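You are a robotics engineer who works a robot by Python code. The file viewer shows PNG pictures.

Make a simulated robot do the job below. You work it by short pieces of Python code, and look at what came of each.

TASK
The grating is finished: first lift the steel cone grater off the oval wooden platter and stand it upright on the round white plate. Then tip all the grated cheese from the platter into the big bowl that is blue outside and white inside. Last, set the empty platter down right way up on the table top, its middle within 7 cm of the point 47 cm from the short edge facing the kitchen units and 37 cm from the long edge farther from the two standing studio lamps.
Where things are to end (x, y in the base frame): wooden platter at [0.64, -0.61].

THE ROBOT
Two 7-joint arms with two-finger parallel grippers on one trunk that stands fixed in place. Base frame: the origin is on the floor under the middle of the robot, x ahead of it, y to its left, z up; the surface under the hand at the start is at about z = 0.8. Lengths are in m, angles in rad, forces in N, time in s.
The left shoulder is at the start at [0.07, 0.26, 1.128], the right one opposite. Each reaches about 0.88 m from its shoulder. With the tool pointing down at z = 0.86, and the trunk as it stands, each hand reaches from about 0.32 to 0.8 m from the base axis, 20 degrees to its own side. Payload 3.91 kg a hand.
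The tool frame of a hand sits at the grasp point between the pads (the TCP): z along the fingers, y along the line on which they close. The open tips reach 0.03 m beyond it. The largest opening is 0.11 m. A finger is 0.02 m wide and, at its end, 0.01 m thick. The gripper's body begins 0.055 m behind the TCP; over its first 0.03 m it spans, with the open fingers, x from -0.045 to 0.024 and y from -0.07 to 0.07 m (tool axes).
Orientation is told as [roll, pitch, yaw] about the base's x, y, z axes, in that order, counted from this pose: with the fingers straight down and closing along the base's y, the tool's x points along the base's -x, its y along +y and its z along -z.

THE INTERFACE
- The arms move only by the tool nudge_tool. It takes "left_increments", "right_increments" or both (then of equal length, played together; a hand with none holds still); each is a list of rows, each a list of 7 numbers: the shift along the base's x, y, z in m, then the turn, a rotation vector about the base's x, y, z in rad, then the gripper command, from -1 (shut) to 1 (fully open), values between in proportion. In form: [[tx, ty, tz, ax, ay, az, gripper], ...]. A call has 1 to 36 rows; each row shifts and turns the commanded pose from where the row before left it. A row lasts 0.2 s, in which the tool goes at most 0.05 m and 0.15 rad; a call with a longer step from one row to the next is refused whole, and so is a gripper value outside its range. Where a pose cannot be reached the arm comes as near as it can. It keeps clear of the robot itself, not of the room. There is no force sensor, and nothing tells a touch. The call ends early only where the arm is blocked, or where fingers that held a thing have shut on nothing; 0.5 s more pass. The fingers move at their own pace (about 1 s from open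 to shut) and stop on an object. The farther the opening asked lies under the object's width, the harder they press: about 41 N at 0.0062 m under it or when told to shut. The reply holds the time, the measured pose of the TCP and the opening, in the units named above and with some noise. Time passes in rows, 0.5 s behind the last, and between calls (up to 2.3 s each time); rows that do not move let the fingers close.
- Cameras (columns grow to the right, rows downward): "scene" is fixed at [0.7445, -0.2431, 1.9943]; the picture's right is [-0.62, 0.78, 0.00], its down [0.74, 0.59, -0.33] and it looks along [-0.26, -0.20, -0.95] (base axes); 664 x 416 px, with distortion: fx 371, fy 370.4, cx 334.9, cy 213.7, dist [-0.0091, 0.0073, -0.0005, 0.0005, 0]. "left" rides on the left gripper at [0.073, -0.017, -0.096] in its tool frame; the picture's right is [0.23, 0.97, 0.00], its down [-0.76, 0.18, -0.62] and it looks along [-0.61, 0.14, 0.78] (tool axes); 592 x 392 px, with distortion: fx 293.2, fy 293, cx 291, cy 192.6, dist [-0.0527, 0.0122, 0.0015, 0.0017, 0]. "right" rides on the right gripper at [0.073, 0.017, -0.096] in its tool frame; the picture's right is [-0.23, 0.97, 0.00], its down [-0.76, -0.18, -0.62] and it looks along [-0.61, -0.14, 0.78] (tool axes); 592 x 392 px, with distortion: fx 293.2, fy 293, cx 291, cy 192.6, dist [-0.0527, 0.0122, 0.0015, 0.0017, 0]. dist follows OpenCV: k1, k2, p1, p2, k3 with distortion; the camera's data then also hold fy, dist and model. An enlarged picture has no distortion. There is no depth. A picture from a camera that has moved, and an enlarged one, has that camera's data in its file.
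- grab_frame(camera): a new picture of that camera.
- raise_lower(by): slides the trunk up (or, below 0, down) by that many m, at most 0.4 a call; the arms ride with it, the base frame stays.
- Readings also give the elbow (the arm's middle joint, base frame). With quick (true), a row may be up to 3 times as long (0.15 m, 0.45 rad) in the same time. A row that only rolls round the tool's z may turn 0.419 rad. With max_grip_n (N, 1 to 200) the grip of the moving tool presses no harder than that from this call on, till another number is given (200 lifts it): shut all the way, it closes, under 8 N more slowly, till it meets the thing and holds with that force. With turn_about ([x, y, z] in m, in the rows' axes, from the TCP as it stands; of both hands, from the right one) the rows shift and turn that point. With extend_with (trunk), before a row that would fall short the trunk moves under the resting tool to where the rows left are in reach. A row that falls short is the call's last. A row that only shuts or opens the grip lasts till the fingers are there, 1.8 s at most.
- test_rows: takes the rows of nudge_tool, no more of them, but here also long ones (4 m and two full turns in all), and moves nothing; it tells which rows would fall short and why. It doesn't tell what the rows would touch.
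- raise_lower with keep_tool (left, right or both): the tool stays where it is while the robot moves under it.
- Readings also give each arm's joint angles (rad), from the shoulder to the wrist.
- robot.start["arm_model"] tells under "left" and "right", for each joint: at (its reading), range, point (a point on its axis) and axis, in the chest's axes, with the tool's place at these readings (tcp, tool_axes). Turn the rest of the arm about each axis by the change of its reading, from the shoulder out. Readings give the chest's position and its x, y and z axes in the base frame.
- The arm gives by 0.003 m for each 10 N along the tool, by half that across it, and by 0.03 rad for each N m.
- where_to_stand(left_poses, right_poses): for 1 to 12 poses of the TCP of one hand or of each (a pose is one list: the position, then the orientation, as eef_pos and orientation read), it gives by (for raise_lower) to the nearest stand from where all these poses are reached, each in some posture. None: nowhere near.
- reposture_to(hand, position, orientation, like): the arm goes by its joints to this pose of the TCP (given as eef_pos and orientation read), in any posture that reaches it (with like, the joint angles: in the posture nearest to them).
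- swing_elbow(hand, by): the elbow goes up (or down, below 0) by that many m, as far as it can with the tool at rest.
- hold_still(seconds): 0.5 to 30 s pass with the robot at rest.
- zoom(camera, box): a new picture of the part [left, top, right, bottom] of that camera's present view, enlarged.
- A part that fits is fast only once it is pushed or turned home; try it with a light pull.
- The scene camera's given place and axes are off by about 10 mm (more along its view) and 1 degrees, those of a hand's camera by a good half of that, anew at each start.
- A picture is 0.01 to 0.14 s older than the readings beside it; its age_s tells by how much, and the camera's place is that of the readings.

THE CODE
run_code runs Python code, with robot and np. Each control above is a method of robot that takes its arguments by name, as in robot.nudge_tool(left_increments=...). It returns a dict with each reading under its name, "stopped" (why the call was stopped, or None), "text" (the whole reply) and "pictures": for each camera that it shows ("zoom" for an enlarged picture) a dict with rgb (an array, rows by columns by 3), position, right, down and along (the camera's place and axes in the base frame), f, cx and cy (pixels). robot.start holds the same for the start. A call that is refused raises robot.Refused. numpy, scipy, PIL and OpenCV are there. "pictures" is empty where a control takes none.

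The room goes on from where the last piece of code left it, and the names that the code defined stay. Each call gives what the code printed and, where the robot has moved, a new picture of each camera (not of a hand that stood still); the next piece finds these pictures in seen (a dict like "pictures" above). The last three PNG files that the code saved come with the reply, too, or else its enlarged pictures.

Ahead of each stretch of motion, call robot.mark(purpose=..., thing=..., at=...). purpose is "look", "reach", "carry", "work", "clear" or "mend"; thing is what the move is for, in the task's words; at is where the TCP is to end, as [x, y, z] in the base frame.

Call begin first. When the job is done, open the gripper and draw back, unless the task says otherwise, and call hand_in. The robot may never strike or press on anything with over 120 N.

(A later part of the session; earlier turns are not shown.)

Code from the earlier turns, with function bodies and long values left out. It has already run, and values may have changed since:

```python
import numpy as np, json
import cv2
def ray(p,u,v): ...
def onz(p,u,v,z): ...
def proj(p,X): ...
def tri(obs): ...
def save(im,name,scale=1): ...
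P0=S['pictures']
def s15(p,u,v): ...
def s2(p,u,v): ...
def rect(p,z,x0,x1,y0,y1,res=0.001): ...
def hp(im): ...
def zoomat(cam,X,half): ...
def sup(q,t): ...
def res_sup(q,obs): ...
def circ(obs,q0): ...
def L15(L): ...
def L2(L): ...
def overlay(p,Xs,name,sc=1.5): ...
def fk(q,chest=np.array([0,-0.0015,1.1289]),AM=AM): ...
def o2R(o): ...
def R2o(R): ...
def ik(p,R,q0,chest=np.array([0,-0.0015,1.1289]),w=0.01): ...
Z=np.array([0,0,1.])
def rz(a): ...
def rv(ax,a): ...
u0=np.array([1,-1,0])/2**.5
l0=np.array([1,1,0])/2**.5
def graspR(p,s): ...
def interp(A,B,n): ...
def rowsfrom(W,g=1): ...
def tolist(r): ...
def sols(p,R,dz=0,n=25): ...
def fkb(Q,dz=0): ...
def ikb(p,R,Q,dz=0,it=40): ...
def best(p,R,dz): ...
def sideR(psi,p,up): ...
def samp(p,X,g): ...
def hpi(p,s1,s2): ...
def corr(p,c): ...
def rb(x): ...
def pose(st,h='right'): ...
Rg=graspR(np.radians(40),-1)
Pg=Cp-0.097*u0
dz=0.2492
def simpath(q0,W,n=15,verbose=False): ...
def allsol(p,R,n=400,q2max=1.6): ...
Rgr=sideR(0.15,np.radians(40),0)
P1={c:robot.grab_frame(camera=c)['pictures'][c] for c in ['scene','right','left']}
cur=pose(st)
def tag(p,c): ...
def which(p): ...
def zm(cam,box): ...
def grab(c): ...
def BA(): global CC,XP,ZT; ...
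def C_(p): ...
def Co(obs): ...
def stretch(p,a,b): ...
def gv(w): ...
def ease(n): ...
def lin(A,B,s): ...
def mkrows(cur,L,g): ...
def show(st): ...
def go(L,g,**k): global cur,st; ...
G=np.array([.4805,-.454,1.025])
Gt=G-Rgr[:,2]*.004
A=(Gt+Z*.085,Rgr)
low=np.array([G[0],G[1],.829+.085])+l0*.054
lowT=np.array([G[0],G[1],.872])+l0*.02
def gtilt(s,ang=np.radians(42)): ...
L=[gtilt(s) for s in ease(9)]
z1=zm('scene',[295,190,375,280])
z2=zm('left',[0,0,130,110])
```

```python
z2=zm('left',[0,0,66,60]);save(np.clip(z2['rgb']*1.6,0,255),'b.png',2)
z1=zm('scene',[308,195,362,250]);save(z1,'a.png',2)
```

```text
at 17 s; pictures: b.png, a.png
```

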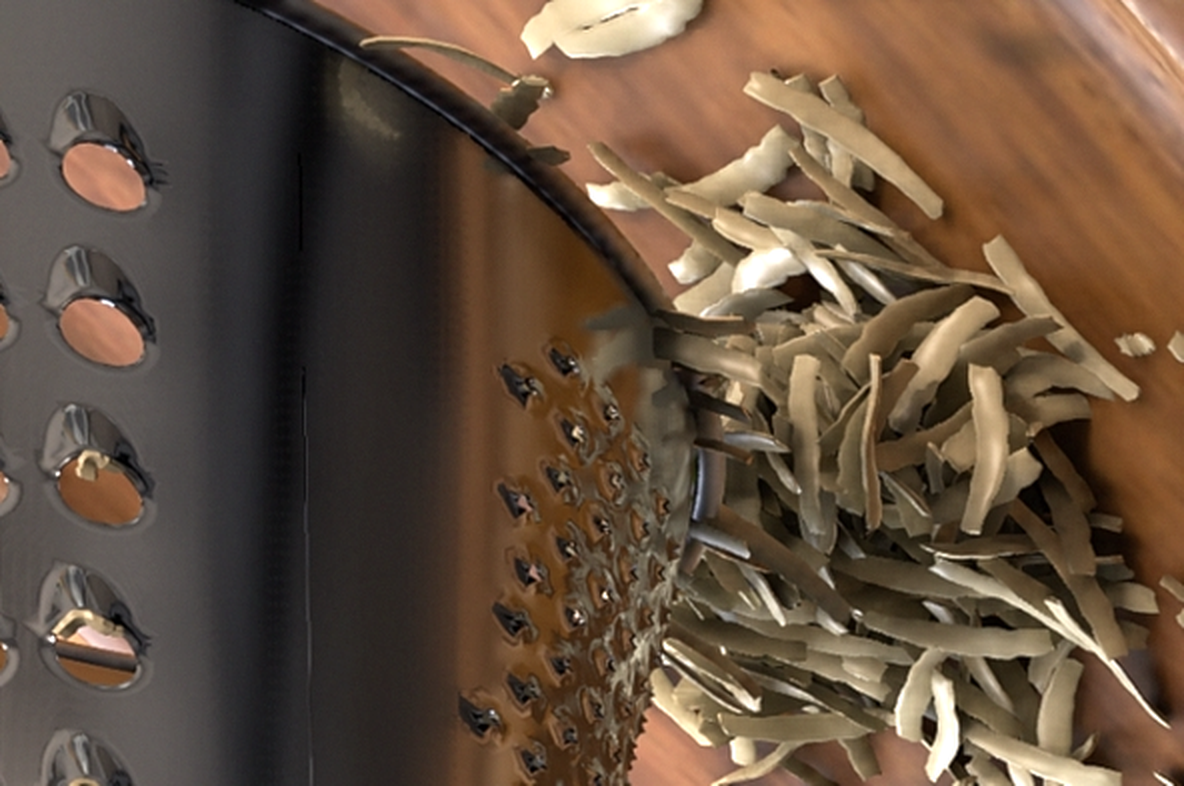

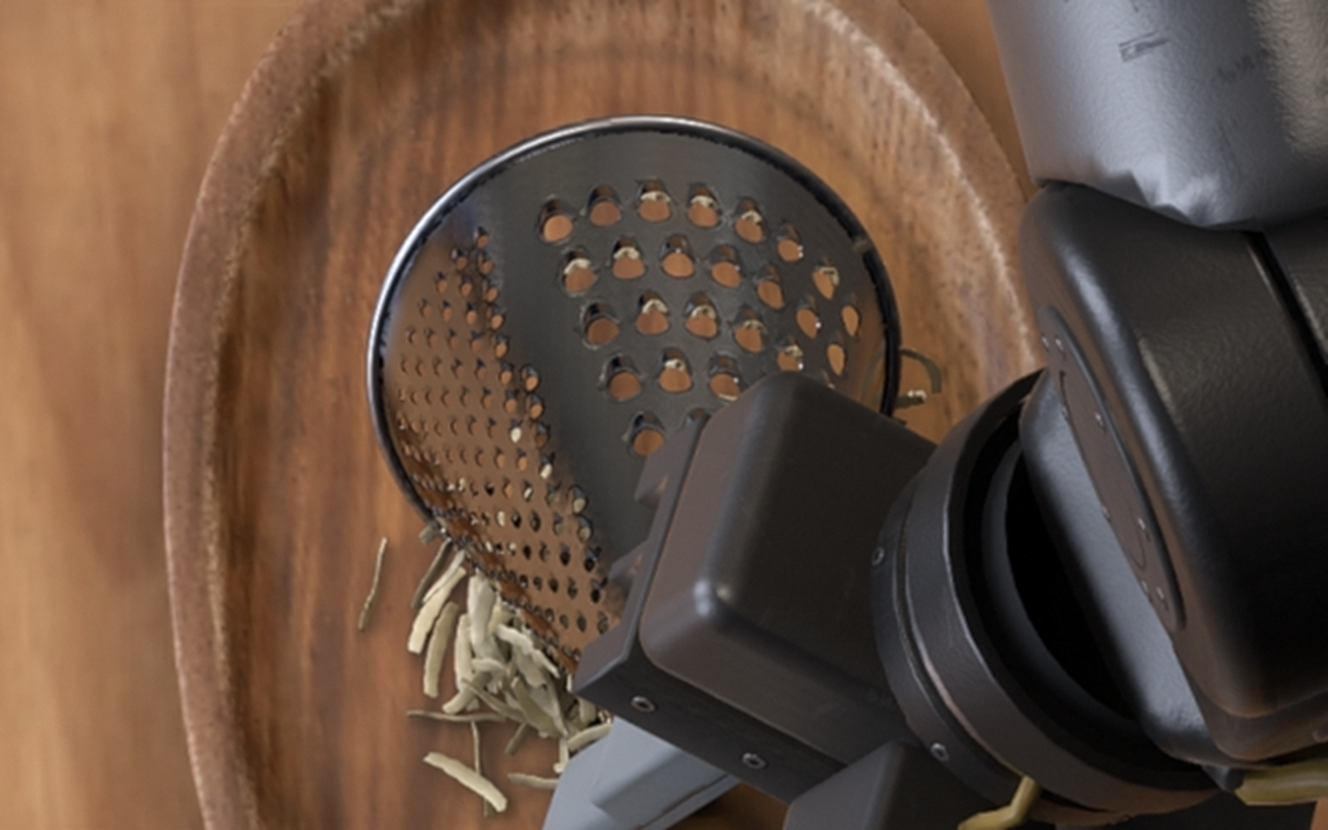

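```python
T1=L[-1];zl_before=z2;zs_before=z1
d=np.array([0.008,-0.008,0.04])
Ls=[(T1[0]+d*k,T1[1]) for k in [1,0,1,0,1,0]]
print(robot.test_rows(right_increments=mkrows(cur,Ls,-1))['text'])
robot.mark(purpose='work',thing='grated cheese left on the steel cone grater',at=T1[0].tolist())
go(Ls,-1,quick=True)
z2=zm('left',[0,0,66,60]);save(np.clip(z2['rgb']*1.6,0,255),'b.png',2)
z1=zm('scene',[308,195,362,250]);save(z1,'a.png',2)
save(np.hstack([P0['left']['rgb'][10:90,30:120],P1['left']['rgb'][10:90,30:120]]),'c.png',6)
```

```text
every row is in reach
t 19.4 stopped None pos [0.558, -0.3745, 1.057] ori [-0.42, -0.219, 0.381] w 0.0249 
 q [1.731, 0.679, -2.14, 1.838, -1.23, -0.45, 2.389] elbow [0.3816, -0.4781, 1.4117] chest [0.0008, -0.0005, 1.3775]
 err [ 0. -0. -0.] [-0.003  0.005 -0.002]
at 20 s; pictures: scene, b.png, a.png, c.png
```

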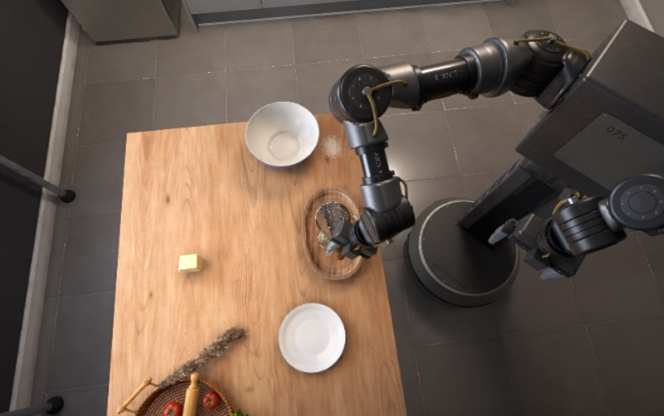

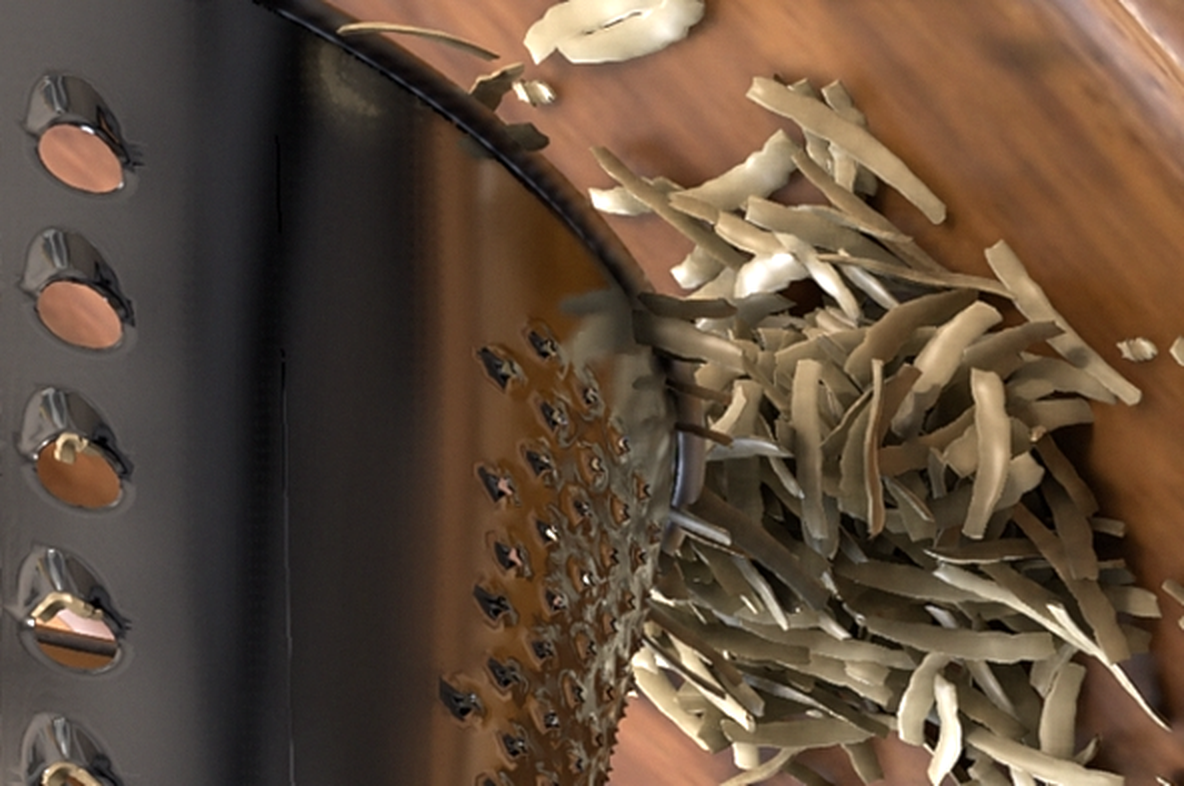

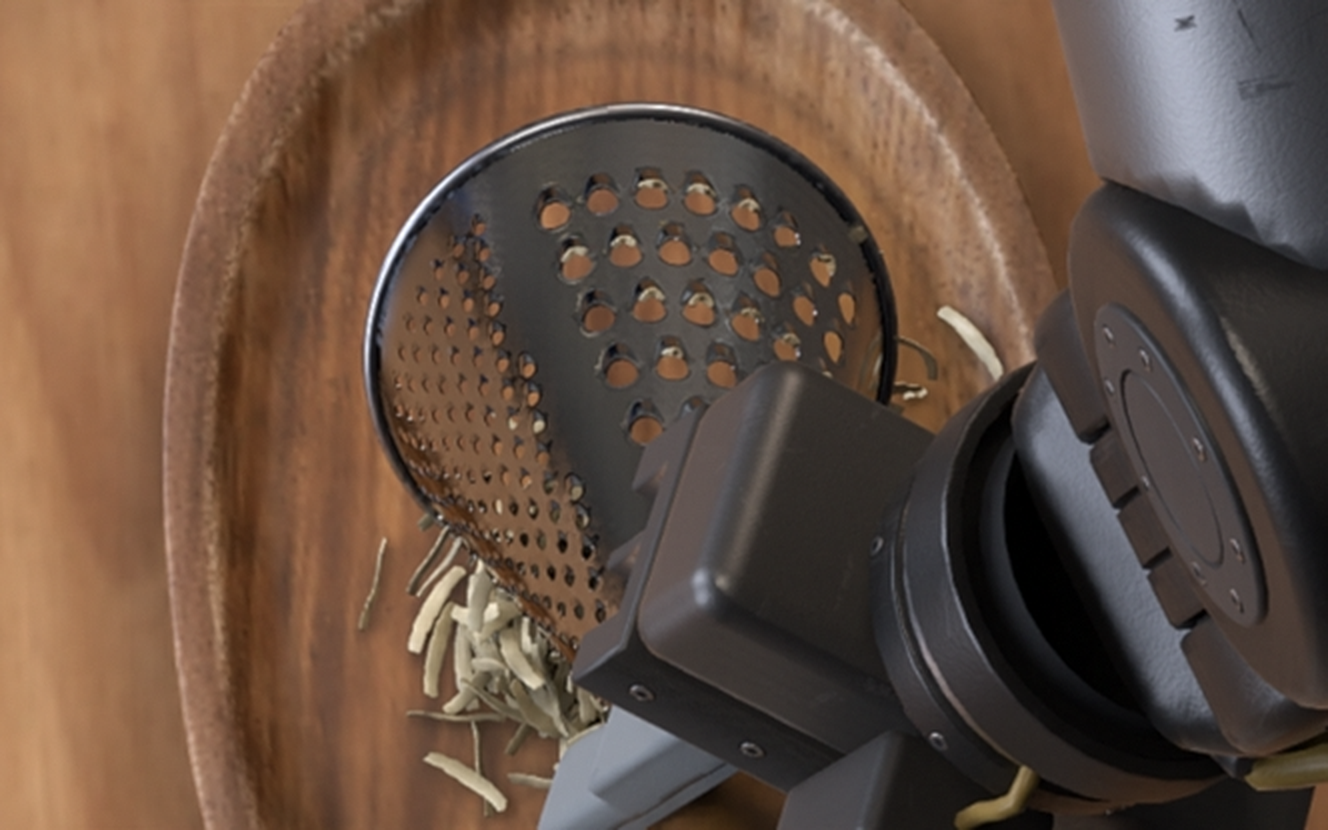

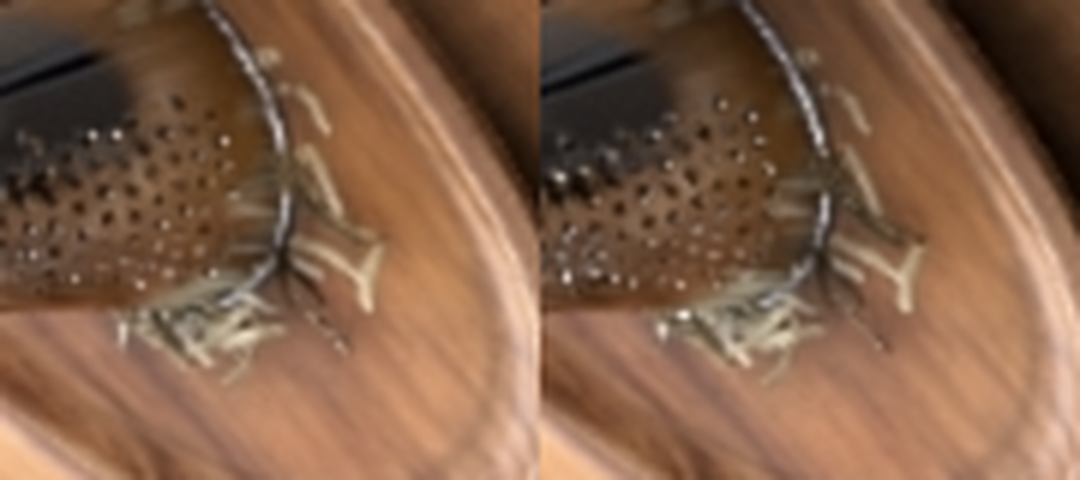

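```python
U=(Gt+Z*.075,Rgr)
def untilt(s):
    R=rv(-u0,np.radians(42)*(1-s));lowU=low-Z*.01
    return (lowT+(lowU-lowT)*s+R@(A[0]-low),R@A[1])
L=[untilt(s) for s in ease(8)]
robot.mark(purpose='carry',thing='steel cone grater',at=[0.771,-0.303,1.006])
go(L,-1)
zl3=zm('left',[0,0,110,100]);save(np.clip(zl3['rgb']*1.6,0,255),'b.png',2)
zs3=zm('scene',[305,203,365,263]);save(zs3,'a.png',2)
```

```text
t 21.8 stopped None pos [0.478, -0.4545, 1.1043] ori [-0.001, -0.869, 0.152] w 0.0248 
 q [1.606, 1.539, -2.063, 2.199, -0.286, -0.517, 1.66] elbow [0.1089, -0.6382, 1.3624] chest [0.0006, -0.0003, 1.3775]
 err [ 0.001 -0.     0.002] [-0.001  0.004  0.001]
at 23 s; pictures: scene, right, b.png, a.png
```

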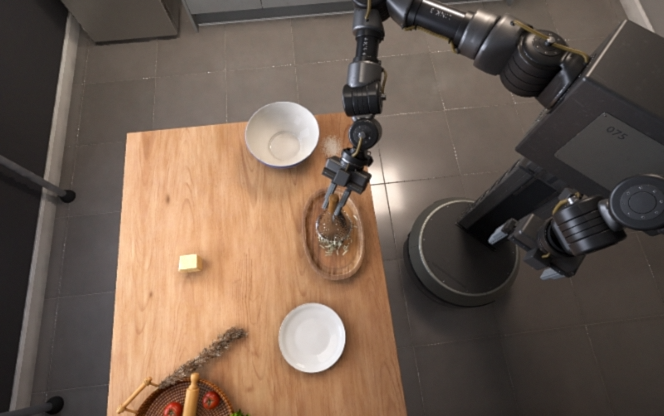

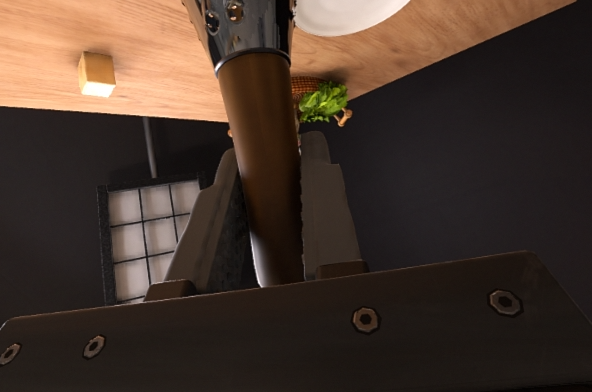

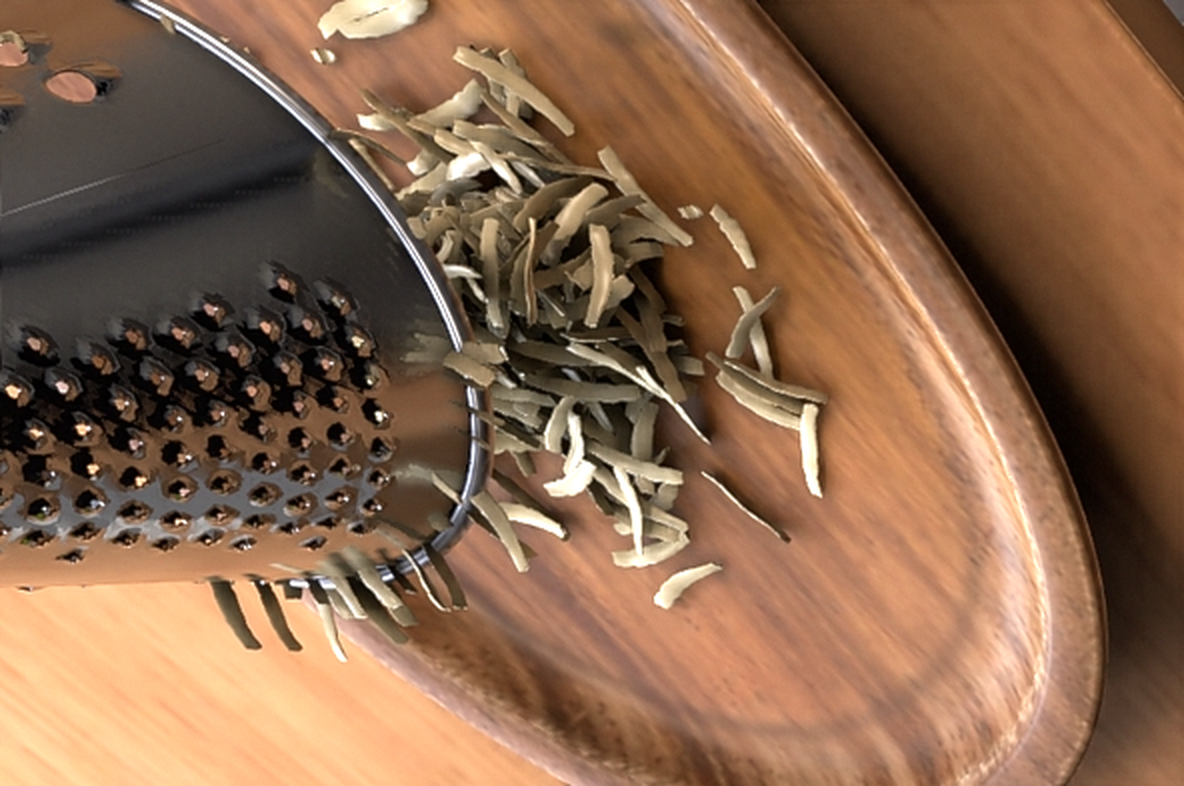

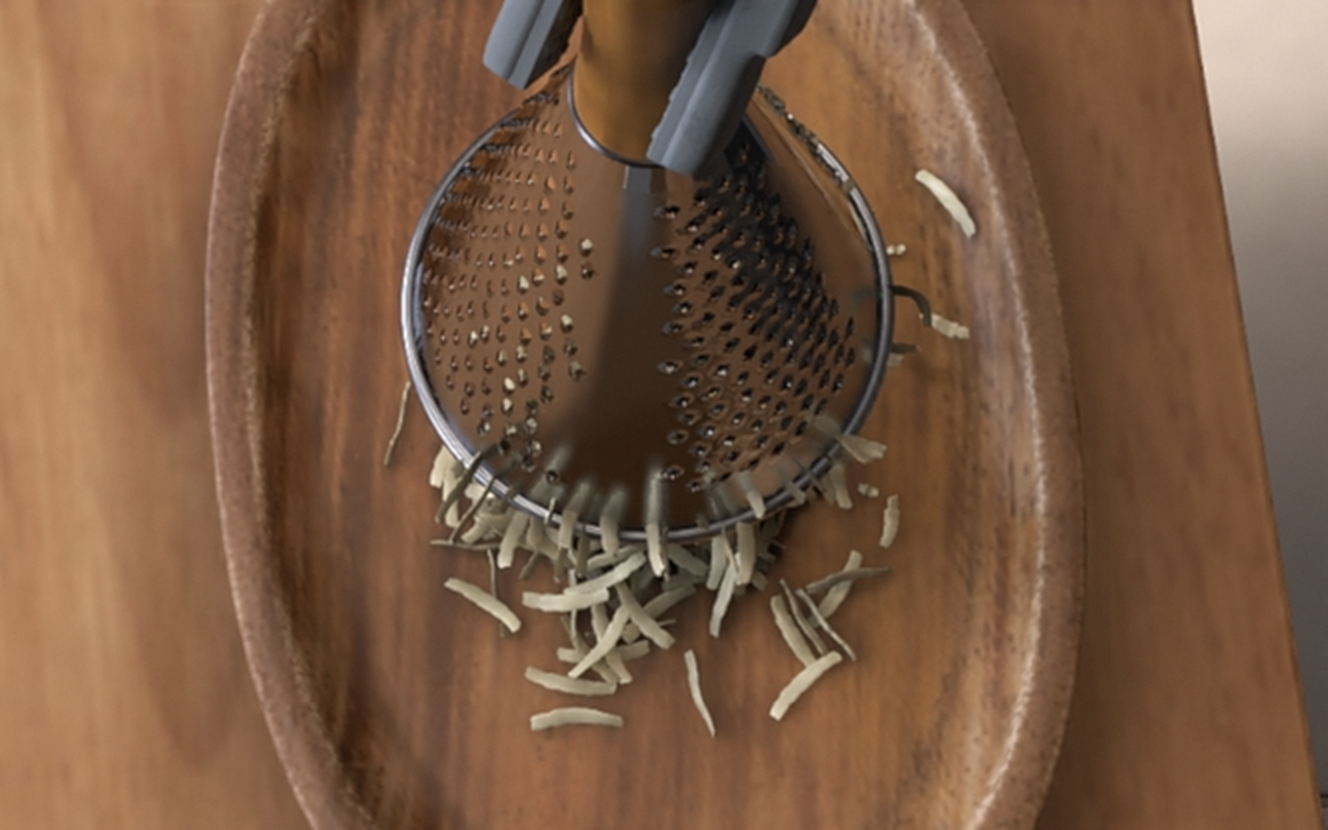

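```python
from scipy.interpolate import CubicSpline, PchipInterpolator
from scipy.spatial.transform import Slerp
def bez(Ps,s):
    Ps=[np.array(p,float) for p in Ps]
    while len(Ps)>1: Ps=[a+(b-a)*s for a,b in zip(Ps,Ps[1:])]
    return Ps[0]
ring=[(zs3,L2([(500,122),(440,190),(403,300),(420,400),(640,541),(865,420),(893,310),(875,220)])),(zl3,L2([(160,5),(260,75),(345,150),(425,250),(470,335),(491,440),(470,520)]))]
rc=circ(Co(ring),[.48,-.45,.9,.054]);print(np.round(rc[0],4).tolist(),rc[1],'TCP-ring',np.round(cur[0]-rc[0][:3],4).tolist())
Pt=np.array([.7708,-.3029,1.0052])
L=[(bez([cur[0],cur[0]+[.15,.08,0],Pt+Z*.115,Pt+Z*.012],s),Rgr) for s in ease(13)]+[(Pt+Z*h,Rgr) for h in(.006,.002,0)]
print(np.array([p for p,_ in L]))
print(robot.test_rows(right_increments=mkrows(cur,L+[(Pt-Rgr[:,2]*.1,Rgr),(Pg-Rg[:,2]*.07,Rg),(Pg,Rg)],-1))['text'])
hand_ref=grab('right')
```

```text
[0.48, -0.4533, 0.9102, 0.0541] 0.0003713685560555477 TCP-ring [-0.002, -0.0012, 0.1941]
[[ 0.486 -0.45   1.104]
 [ 0.507 -0.439  1.104]
 [ 0.538 -0.423  1.105]
 [ 0.577 -0.402  1.105]
 [ 0.619 -0.38   1.105]
 [ 0.661 -0.359  1.102]
 [ 0.699 -0.339  1.096]
 [ 0.729 -0.324  1.085]
 [ 0.751 -0.313  1.07 ]
 [ 0.763 -0.307  1.053]
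 [ 0.769 -0.304  1.035]
 [ 0.771 -0.303  1.022]
 [ 0.771 -0.303  1.017]
 [ 0.771 -0.303  1.011]
 [ 0.771 -0.303  1.007]
 [ 0.771 -0.303  1.005]]
every row is in reach
at 27 s; pictures: scene
```

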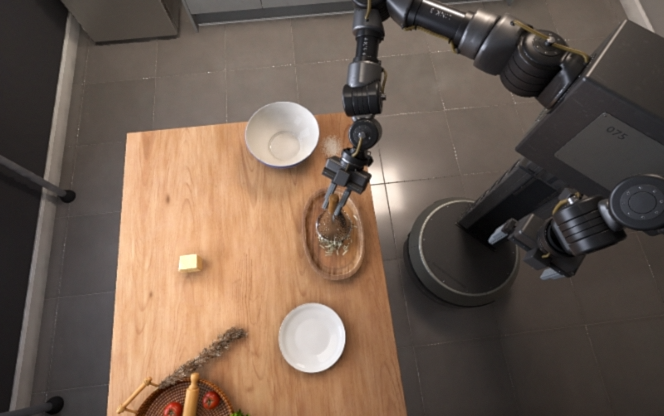

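```python
Pt=np.array([.7712,-.3033,1.0045])
L=[(bez([cur[0],cur[0]+[.15,.08,0],Pt+Z*.10,Pt+Z*.012],s),Rgr) for s in ease(13)]+[(Pt+Z*h,Rgr) for h in(.006,.002,0)]
robot.mark(purpose='carry',thing='steel cone grater',at=Pt.tolist())
go(L,-1)
zs4=zm('scene',[270,290,360,380]);save(zs4,'a.png',1.5)
zs5=zm('scene',[290,182,380,285]);save(zs5,'b.png',2)
zl5=zm('left',[0,0,140,120]);zl4=zm('left',[120,130,220,230]);save(np.hstack([np.clip(zl5['rgb']*1.4,0,255),zl4['rgb']]),'c.png',1.3)
```

```text
t 30.9 stopped None pos [0.7702, -0.3032, 1.0077] ori [0.017, -0.88, 0.137] w 0.0247 
 q [1.384, 0.562, -2.018, 1.133, -0.202, -0.305, 1.957] elbow [0.3996, -0.4356, 1.3039] chest [-0.0008, -0.0013, 1.3788]
 err [-0.001  0.     0.003] [ 0.012 -0.006  0.   ]
at 33 s; pictures: scene, right, a.png, b.png, c.png
```

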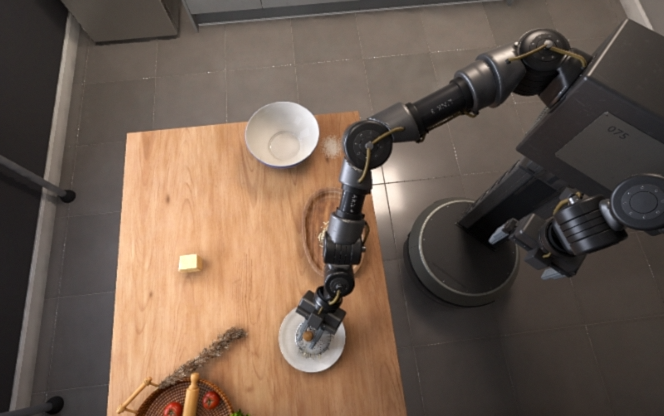

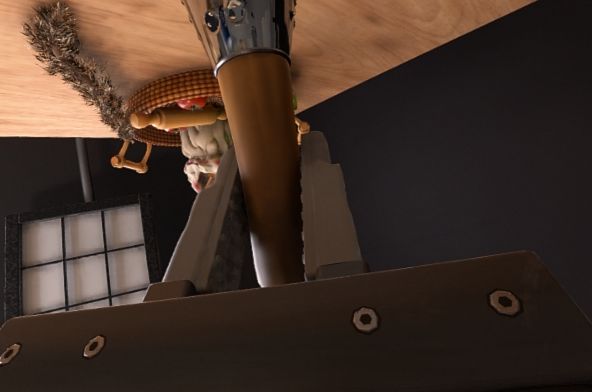

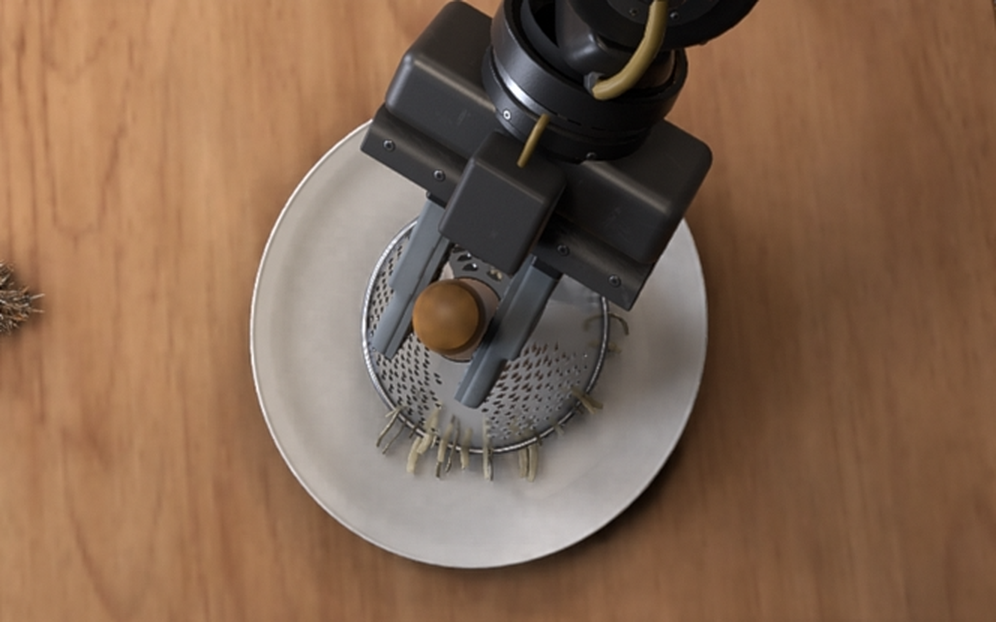

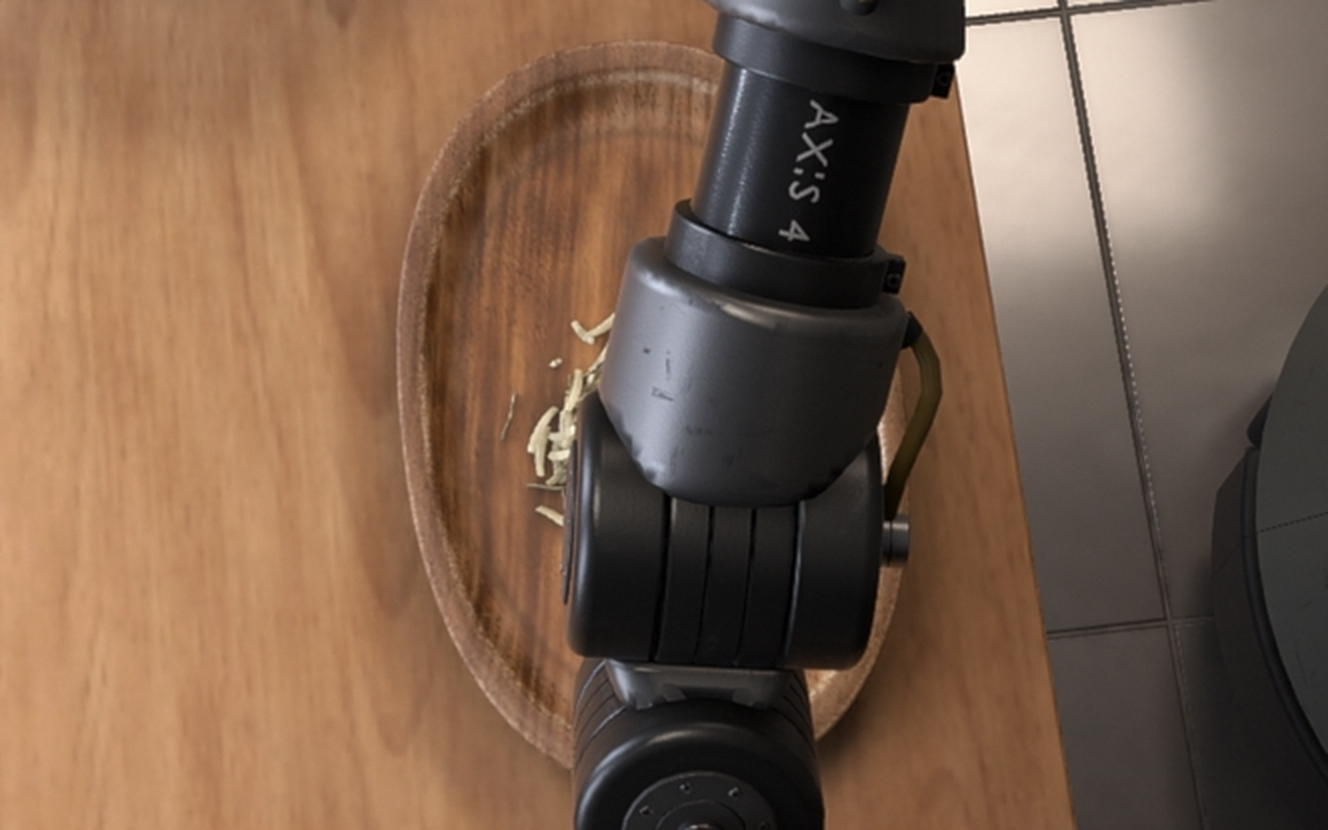

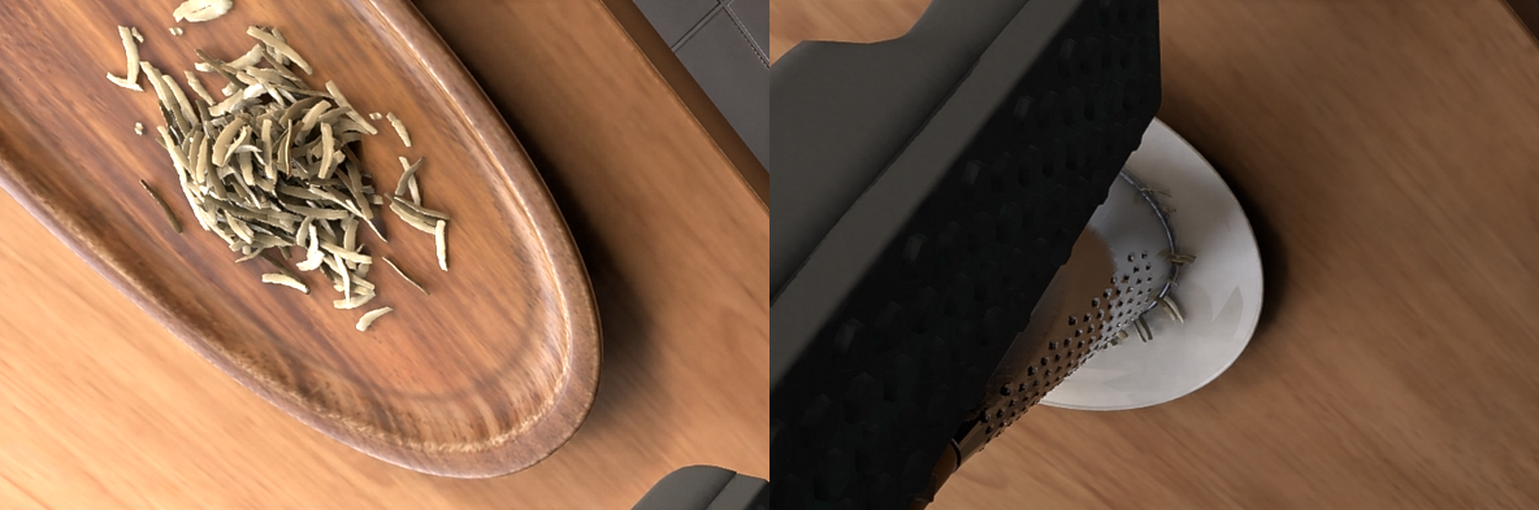

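```python
Cp=np.array([.481,-.4552,.836]);rim=Cp-u0*.1025+l0*.008
def wayto(pre,Rp,n=18):
    a=cur[0];L=[]
    for s in ease(n):
        k=np.clip((s-.12)/.88,0,1);k=k*k*(3-2*k)*.5+k*.5
        L.append((bez([a,a+[-.13,-.01,.07],pre+[.03,.03,.16],pre],s),lin((a,Rgr),(a,Rp),k)[1]))
    return L
for pdeg,back,zz in [(30,.07,.86),(30,.05,.86),(35,.06,.86),(25,.05,.855)]:
    Rp=graspR(np.radians(pdeg),-1);pre=rim*[1,1,0]-u0*back+Z*zz
    L=wayto(pre,Rp);gp=rim*[1,1,0]+Z*.84
    rows=mkrows(cur,L+[(gp,Rp),(gp+Z*.03,Rp),(gp+Z*.1+u0*.06,Rp)],0)
    print(pdeg,back,robot.test_rows(right_increments=rows)['text'],np.linalg.norm(np.array(rows)[:18,:3],axis=1).max(),np.linalg.norm(np.array(rows)[:18,3:6],axis=1).max())
    for nm,p_ in [('pre',pre),('grasp',gp)]:
        Q=allsol(p_,Rp,200);Q=Q[fkb(Q,dz)[2][:,3,1]<-.3]
        for q_ in Q[::max(1,len(Q)//4)]: print('   ',nm,q_,fkb(q_[None],dz)[2][0,3])
```

```text
30 0.07 every row is in reach 0.042653851130860086 0.1466739247450825
    pre [-0.209  0.169 -0.679  1.76   1.437 -0.513 -1.481] [ 0.015 -0.306  1.005]
    pre [-0.195  0.186 -0.71   1.756  1.466 -0.528 -1.473] [ 0.02  -0.311  1.005]
    pre [ 0.585  0.656 -1.694  1.849 -0.625 -1.974  1.364] [ 0.243 -0.468  1.11 ]
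    pre [ 0.95   0.487 -2.487  1.859  0.456 -1.961  0.914] [ 0.335 -0.422  1.158]
    grasp [-0.159  0.175 -0.471  1.625  1.163 -0.543 -1.355] [ 0.038 -0.314  1.004]
    grasp [ 0.005  0.389 -0.92   1.564  1.466 -0.772 -1.183] [ 0.091 -0.382  1.019]
    grasp [ 0.604  0.632 -1.54   1.613 -1.224 -1.809  1.823] [ 0.254 -0.46   1.112]
    grasp [ 0.851  0.668 -2.096  1.719 -0.181 -1.728  1.19 ] [ 0.295 -0.475  1.16 ]
    grasp [ 0.919  0.625 -2.313  1.716  0.271 -1.73   0.918] [ 0.312 -0.464  1.167]
30 0.05 every row is in reach 0.041017576737471396 0.1466739247450825
    pre [-0.183  0.195 -0.658  1.743  1.408 -0.551 -1.459] [ 0.026 -0.316  1.005]
    pre [-0.155  0.23  -0.725  1.734  1.466 -0.582 -1.442] [ 0.035 -0.328  1.006]
    pre [ 0.654  0.677 -1.768  1.835 -0.559 -1.916  1.341] [ 0.256 -0.475  1.125]
    pre [ 0.904  0.59  -2.299  1.85   0.178 -1.897  1.012] [ 0.314 -0.453  1.16 ]
    pre [ 0.991  0.481 -2.566  1.833  0.607 -1.92   0.821] [ 0.343 -0.422  1.168]
    grasp [-0.167  0.158 -0.443  1.629  1.141 -0.529 -1.368] [ 0.035 -0.308  1.003]
    grasp [-0.027  0.36  -0.844  1.575  1.419 -0.732 -1.208] [ 0.081 -0.373  1.016]
    grasp [ 0.527  0.597 -1.386  1.563 -1.466 -1.866  1.959] [ 0.241 -0.449  1.096]
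    grasp [ 0.638  0.646 -1.611  1.635 -1.1   -1.788  1.749] [ 0.26  -0.464  1.12 ]
    grasp [ 0.916  0.628 -2.303  1.717  0.249 -1.729  0.932] [ 0.311 -0.465  1.167]
35 0.06 every row is in reach 0.04182553016529135 0.14135102645919054
    pre [-0.212  0.154 -0.59   1.811  1.377 -0.615 -1.543] [ 0.016 -0.303  1.005]
    pre [ 0.244  0.578 -0.992  1.807 -1.402 -2.002  1.606] [ 0.166 -0.447  1.061]
    pre [ 0.628  0.706 -1.717  1.89  -0.514 -1.864  1.259] [ 0.247 -0.484  1.126]
    pre [ 0.952  0.565 -2.421  1.892  0.473 -1.862  0.829] [ 0.326 -0.447  1.167]
    pre [ 0.995  0.497 -2.566  1.879  0.71  -1.88   0.728] [ 0.341 -0.427  1.171]
    grasp [-0.164  0.163 -0.418  1.677  1.124 -0.643 -1.407] [ 0.037 -0.311  1.003]
    grasp [ 0.029  0.429 -0.948  1.615  1.466 -0.897 -1.187] [ 0.098 -0.396  1.024]
    grasp [ 0.567  0.625 -1.412  1.615 -1.466 -1.752  1.955] [ 0.248 -0.458  1.107]
    grasp [ 0.923  0.527 -2.563  1.654  1.267 -1.716  0.18 ] [ 0.322 -0.437  1.155]
    grasp [ 0.889  0.689 -2.213  1.755  0.277 -1.655  0.828] [ 0.297 -0.483  1.17 ]
25 0.05 every row is in reach 0.04117817556675902 0.15243685156796688
    pre [-0.192  0.173 -0.654  1.666  1.381 -0.43  -1.391] [ 0.022 -0.308  1.004]
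    pre [-0.151  0.222 -0.754  1.65   1.466 -0.482 -1.363] [ 0.036 -0.324  1.005]
    pre [-0.151  0.222 -0.754  1.65   1.466 -0.482 -1.363] [ 0.036 -0.324  1.005]
    pre [ 0.915  0.513 -2.405  1.782  0.26  -1.96   1.026] [ 0.325 -0.429  1.153]
    pre [ 0.961  0.444 -2.566  1.77   0.525 -1.976  0.904] [ 0.341 -0.409  1.157]
    grasp [-0.17   0.139 -0.445  1.573  1.146 -0.406 -1.335] [ 0.034 -0.301  1.002]
    grasp [-0.024  0.34  -0.869  1.508  1.446 -0.635 -1.173] [ 0.081 -0.365  1.013]
    grasp [ 0.499  0.567 -1.376  1.502 -1.466 -1.971  1.978] [ 0.236 -0.439  1.086]
    grasp [ 0.861  0.617 -2.17   1.673 -0.15  -1.799  1.225] [ 0.304 -0.459  1.154]
    grasp [ 0.932  0.558 -2.409  1.667  0.325 -1.803  0.95 ] [ 0.323 -0.444  1.162]
at 38 s; pictures: scene
```

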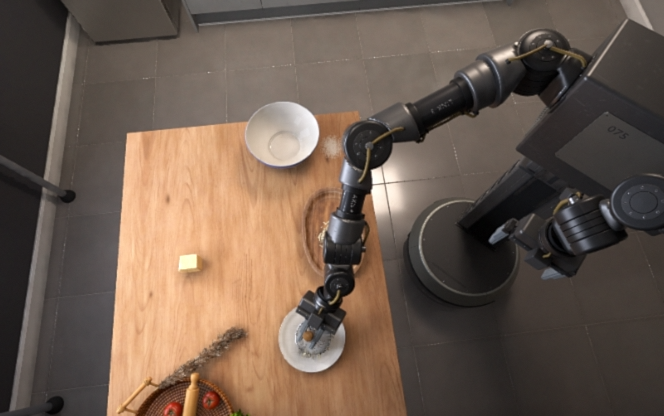

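```python
Rp=graspR(np.radians(30),-1);pre=rim*[1,1,0]-u0*.06+Z*.858
robot.mark(purpose='clear',thing='steel cone grater',at=cur[0].tolist())
st=robot.nudge_tool(right_increments=[[0,0,0,0,0,0,gv(.065)]]);cur=pose(st);show(st)
L=wayto(pre,Rp,19)
robot.mark(purpose='reach',thing='oval wooden platter',at=(rim*[1,1,0]+Z*.838).tolist())
go(L,[gv(.065)]*8+[gv(.045)]*11)
P2={c:grab(c) for c in ['scene','right','left']}
save(P2['right'],'a.png',2)
zs5=zm('scene',[285,182,395,290]);save(zs5,'b.png',2)
```

```text
t 39.2 stopped None pos [0.7709, -0.3044, 1.0025] ori [0.004, -0.876, 0.148] w 0.0649 
 q [1.379, 0.559, -2.021, 1.131, -0.204, -0.311, 1.951] elbow [0.397, -0.4406, 1.3032] chest [0.0006, -0.0004, 1.3795]
t 46.6 stopped None pos [0.37, -0.3336, 0.8591] ori [-1.053, 0.0, 0.785] w 0.0448 
 q [0.426, 0.635, -1.377, 1.801, -1.026, -2.009, 1.536] elbow [0.2092, -0.4603, 1.0859] chest [0.0007, -0.0004, 1.3776]
 err [-0.002  0.001  0.001] [-0.004 -0.004 -0.   ]
at 48 s; pictures: scene, right, a.png, b.png
```

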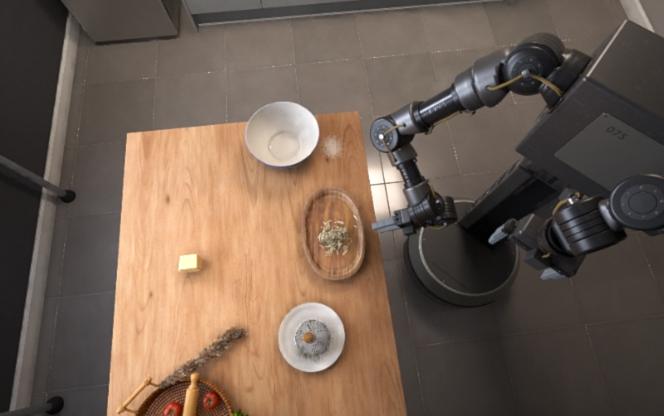

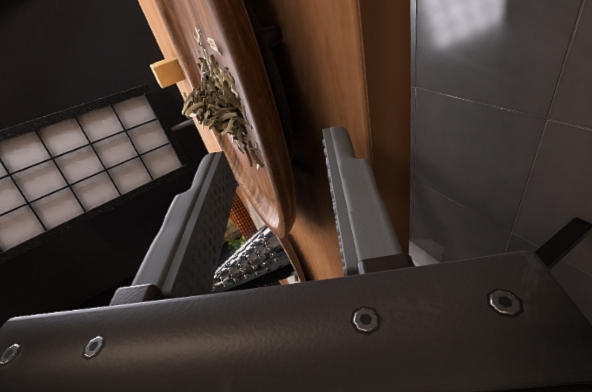

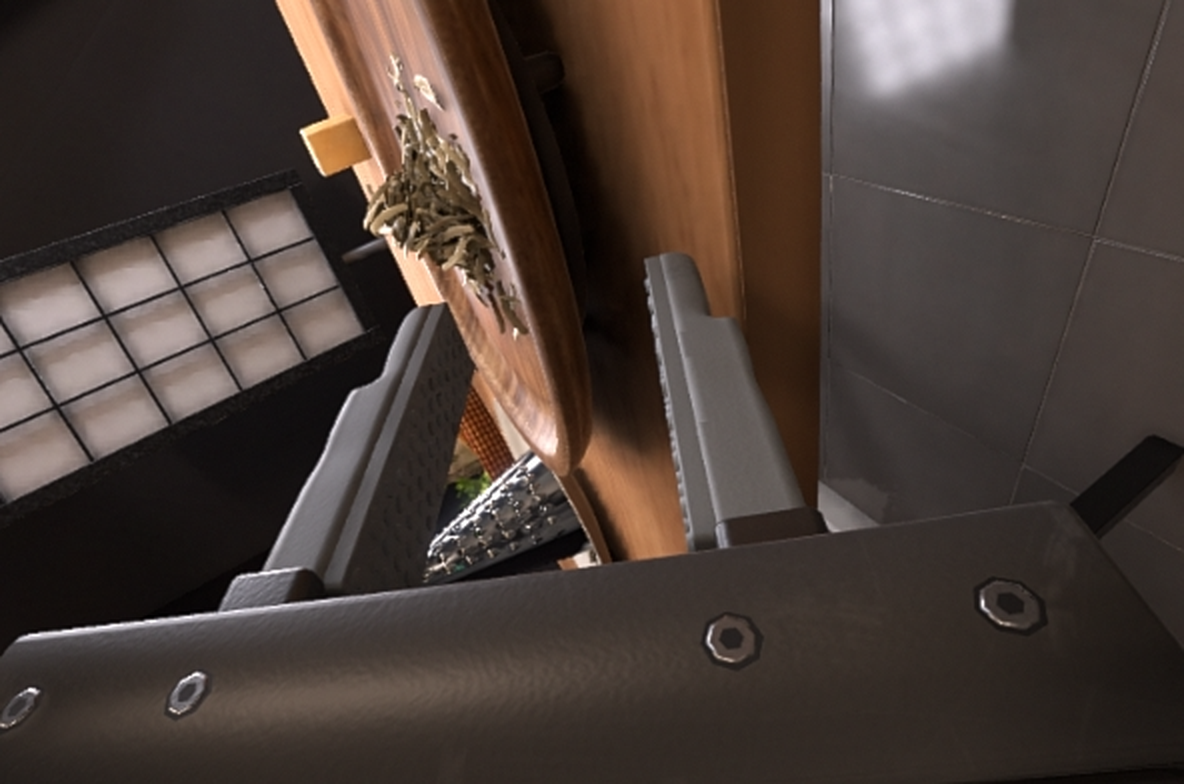

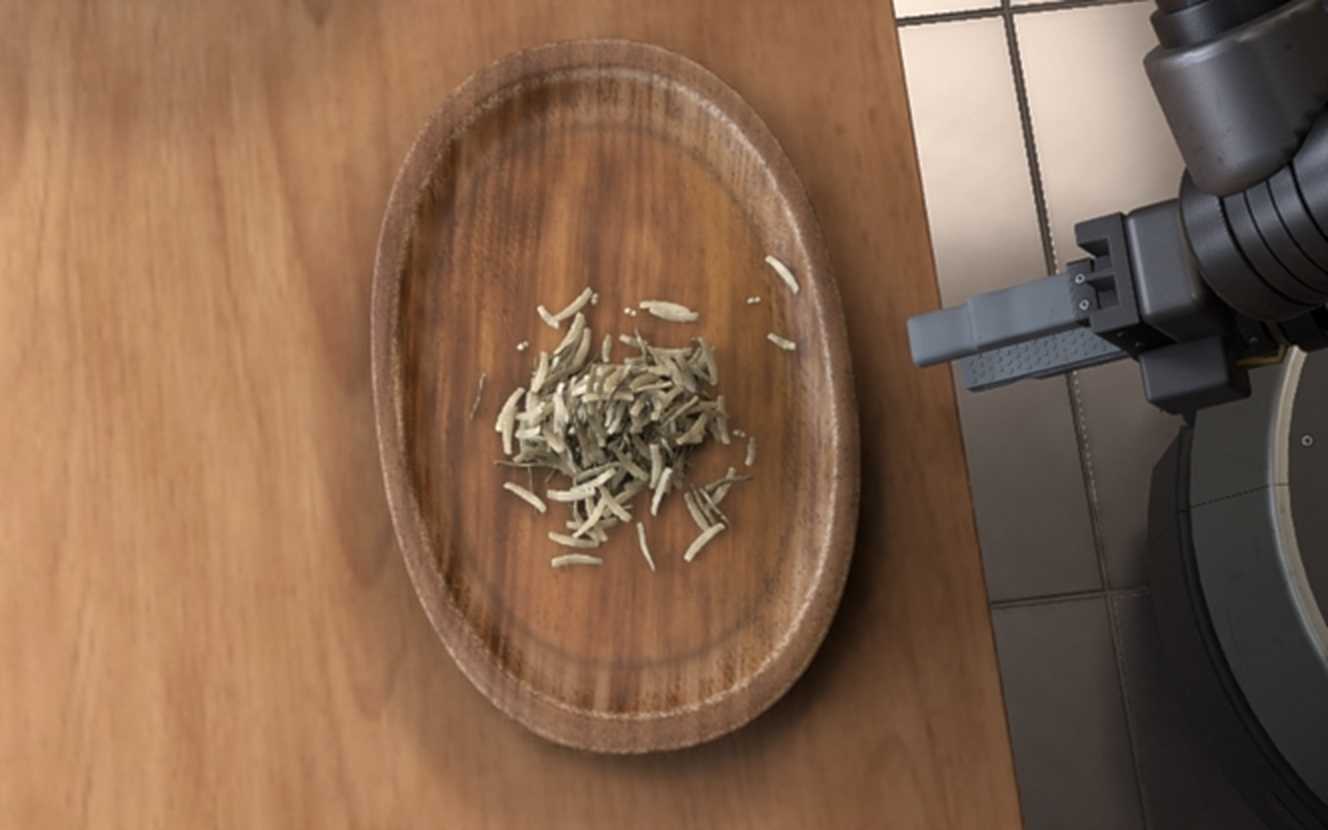

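```python
def level(p,dirv,f,W,H):
    a=np.array(dirv,float);a/=np.linalg.norm(a);r=np.cross(a,Z);r/=np.linalg.norm(r);d=np.cross(a,r)
    q=dict(position=p['position'],right=r,down=d,along=a,f=f,cx=W/2,cy=H/2)
    K1=np.array([[p['f'],0,p['cx']],[0,p['f'],p['cy']],[0,0,1]]);K2=np.array([[f,0,W/2],[0,f,H/2],[0,0,1]])
    Hm=K2@np.stack([r,d,a])@np.stack([p['right'],p['down'],p['along']],1)@np.linalg.inv(K1)
    q['rgb']=cv2.warpPerspective(np.ascontiguousarray(p['rgb']).astype(np.uint8),Hm,(W,H),flags=cv2.INTER_CUBIC);return q
def gam(p,g=.5):
    q=dict(p);q['rgb']=(255*(p['rgb']/255.)**g).astype(np.uint8);return q
e1=zm('right',[190,0,390,135]);e2=zm('right',[200,115,400,250]);e0=zm('right',[130,0,400,250])
v=level(gam(C_(e0)),rim-C_(e0)['position']-Z*.015,1200,1300,600);save(v,'a.png')
v1=level(gam(C_(e1),.45),rim-l0*.04-C_(e0)['position']-Z*.015,2000,1200,700);save(v1,'b.png')
v2=level(gam(C_(e2),.45),rim+l0*.035-C_(e0)['position']-Z*.005,2000,1200,700);save(v2,'c.png')
print(C_(e0)['position'])
```

```text
[ 0.259 -0.319  0.882]
at 48 s; pictures: a.png, b.png, c.png
```

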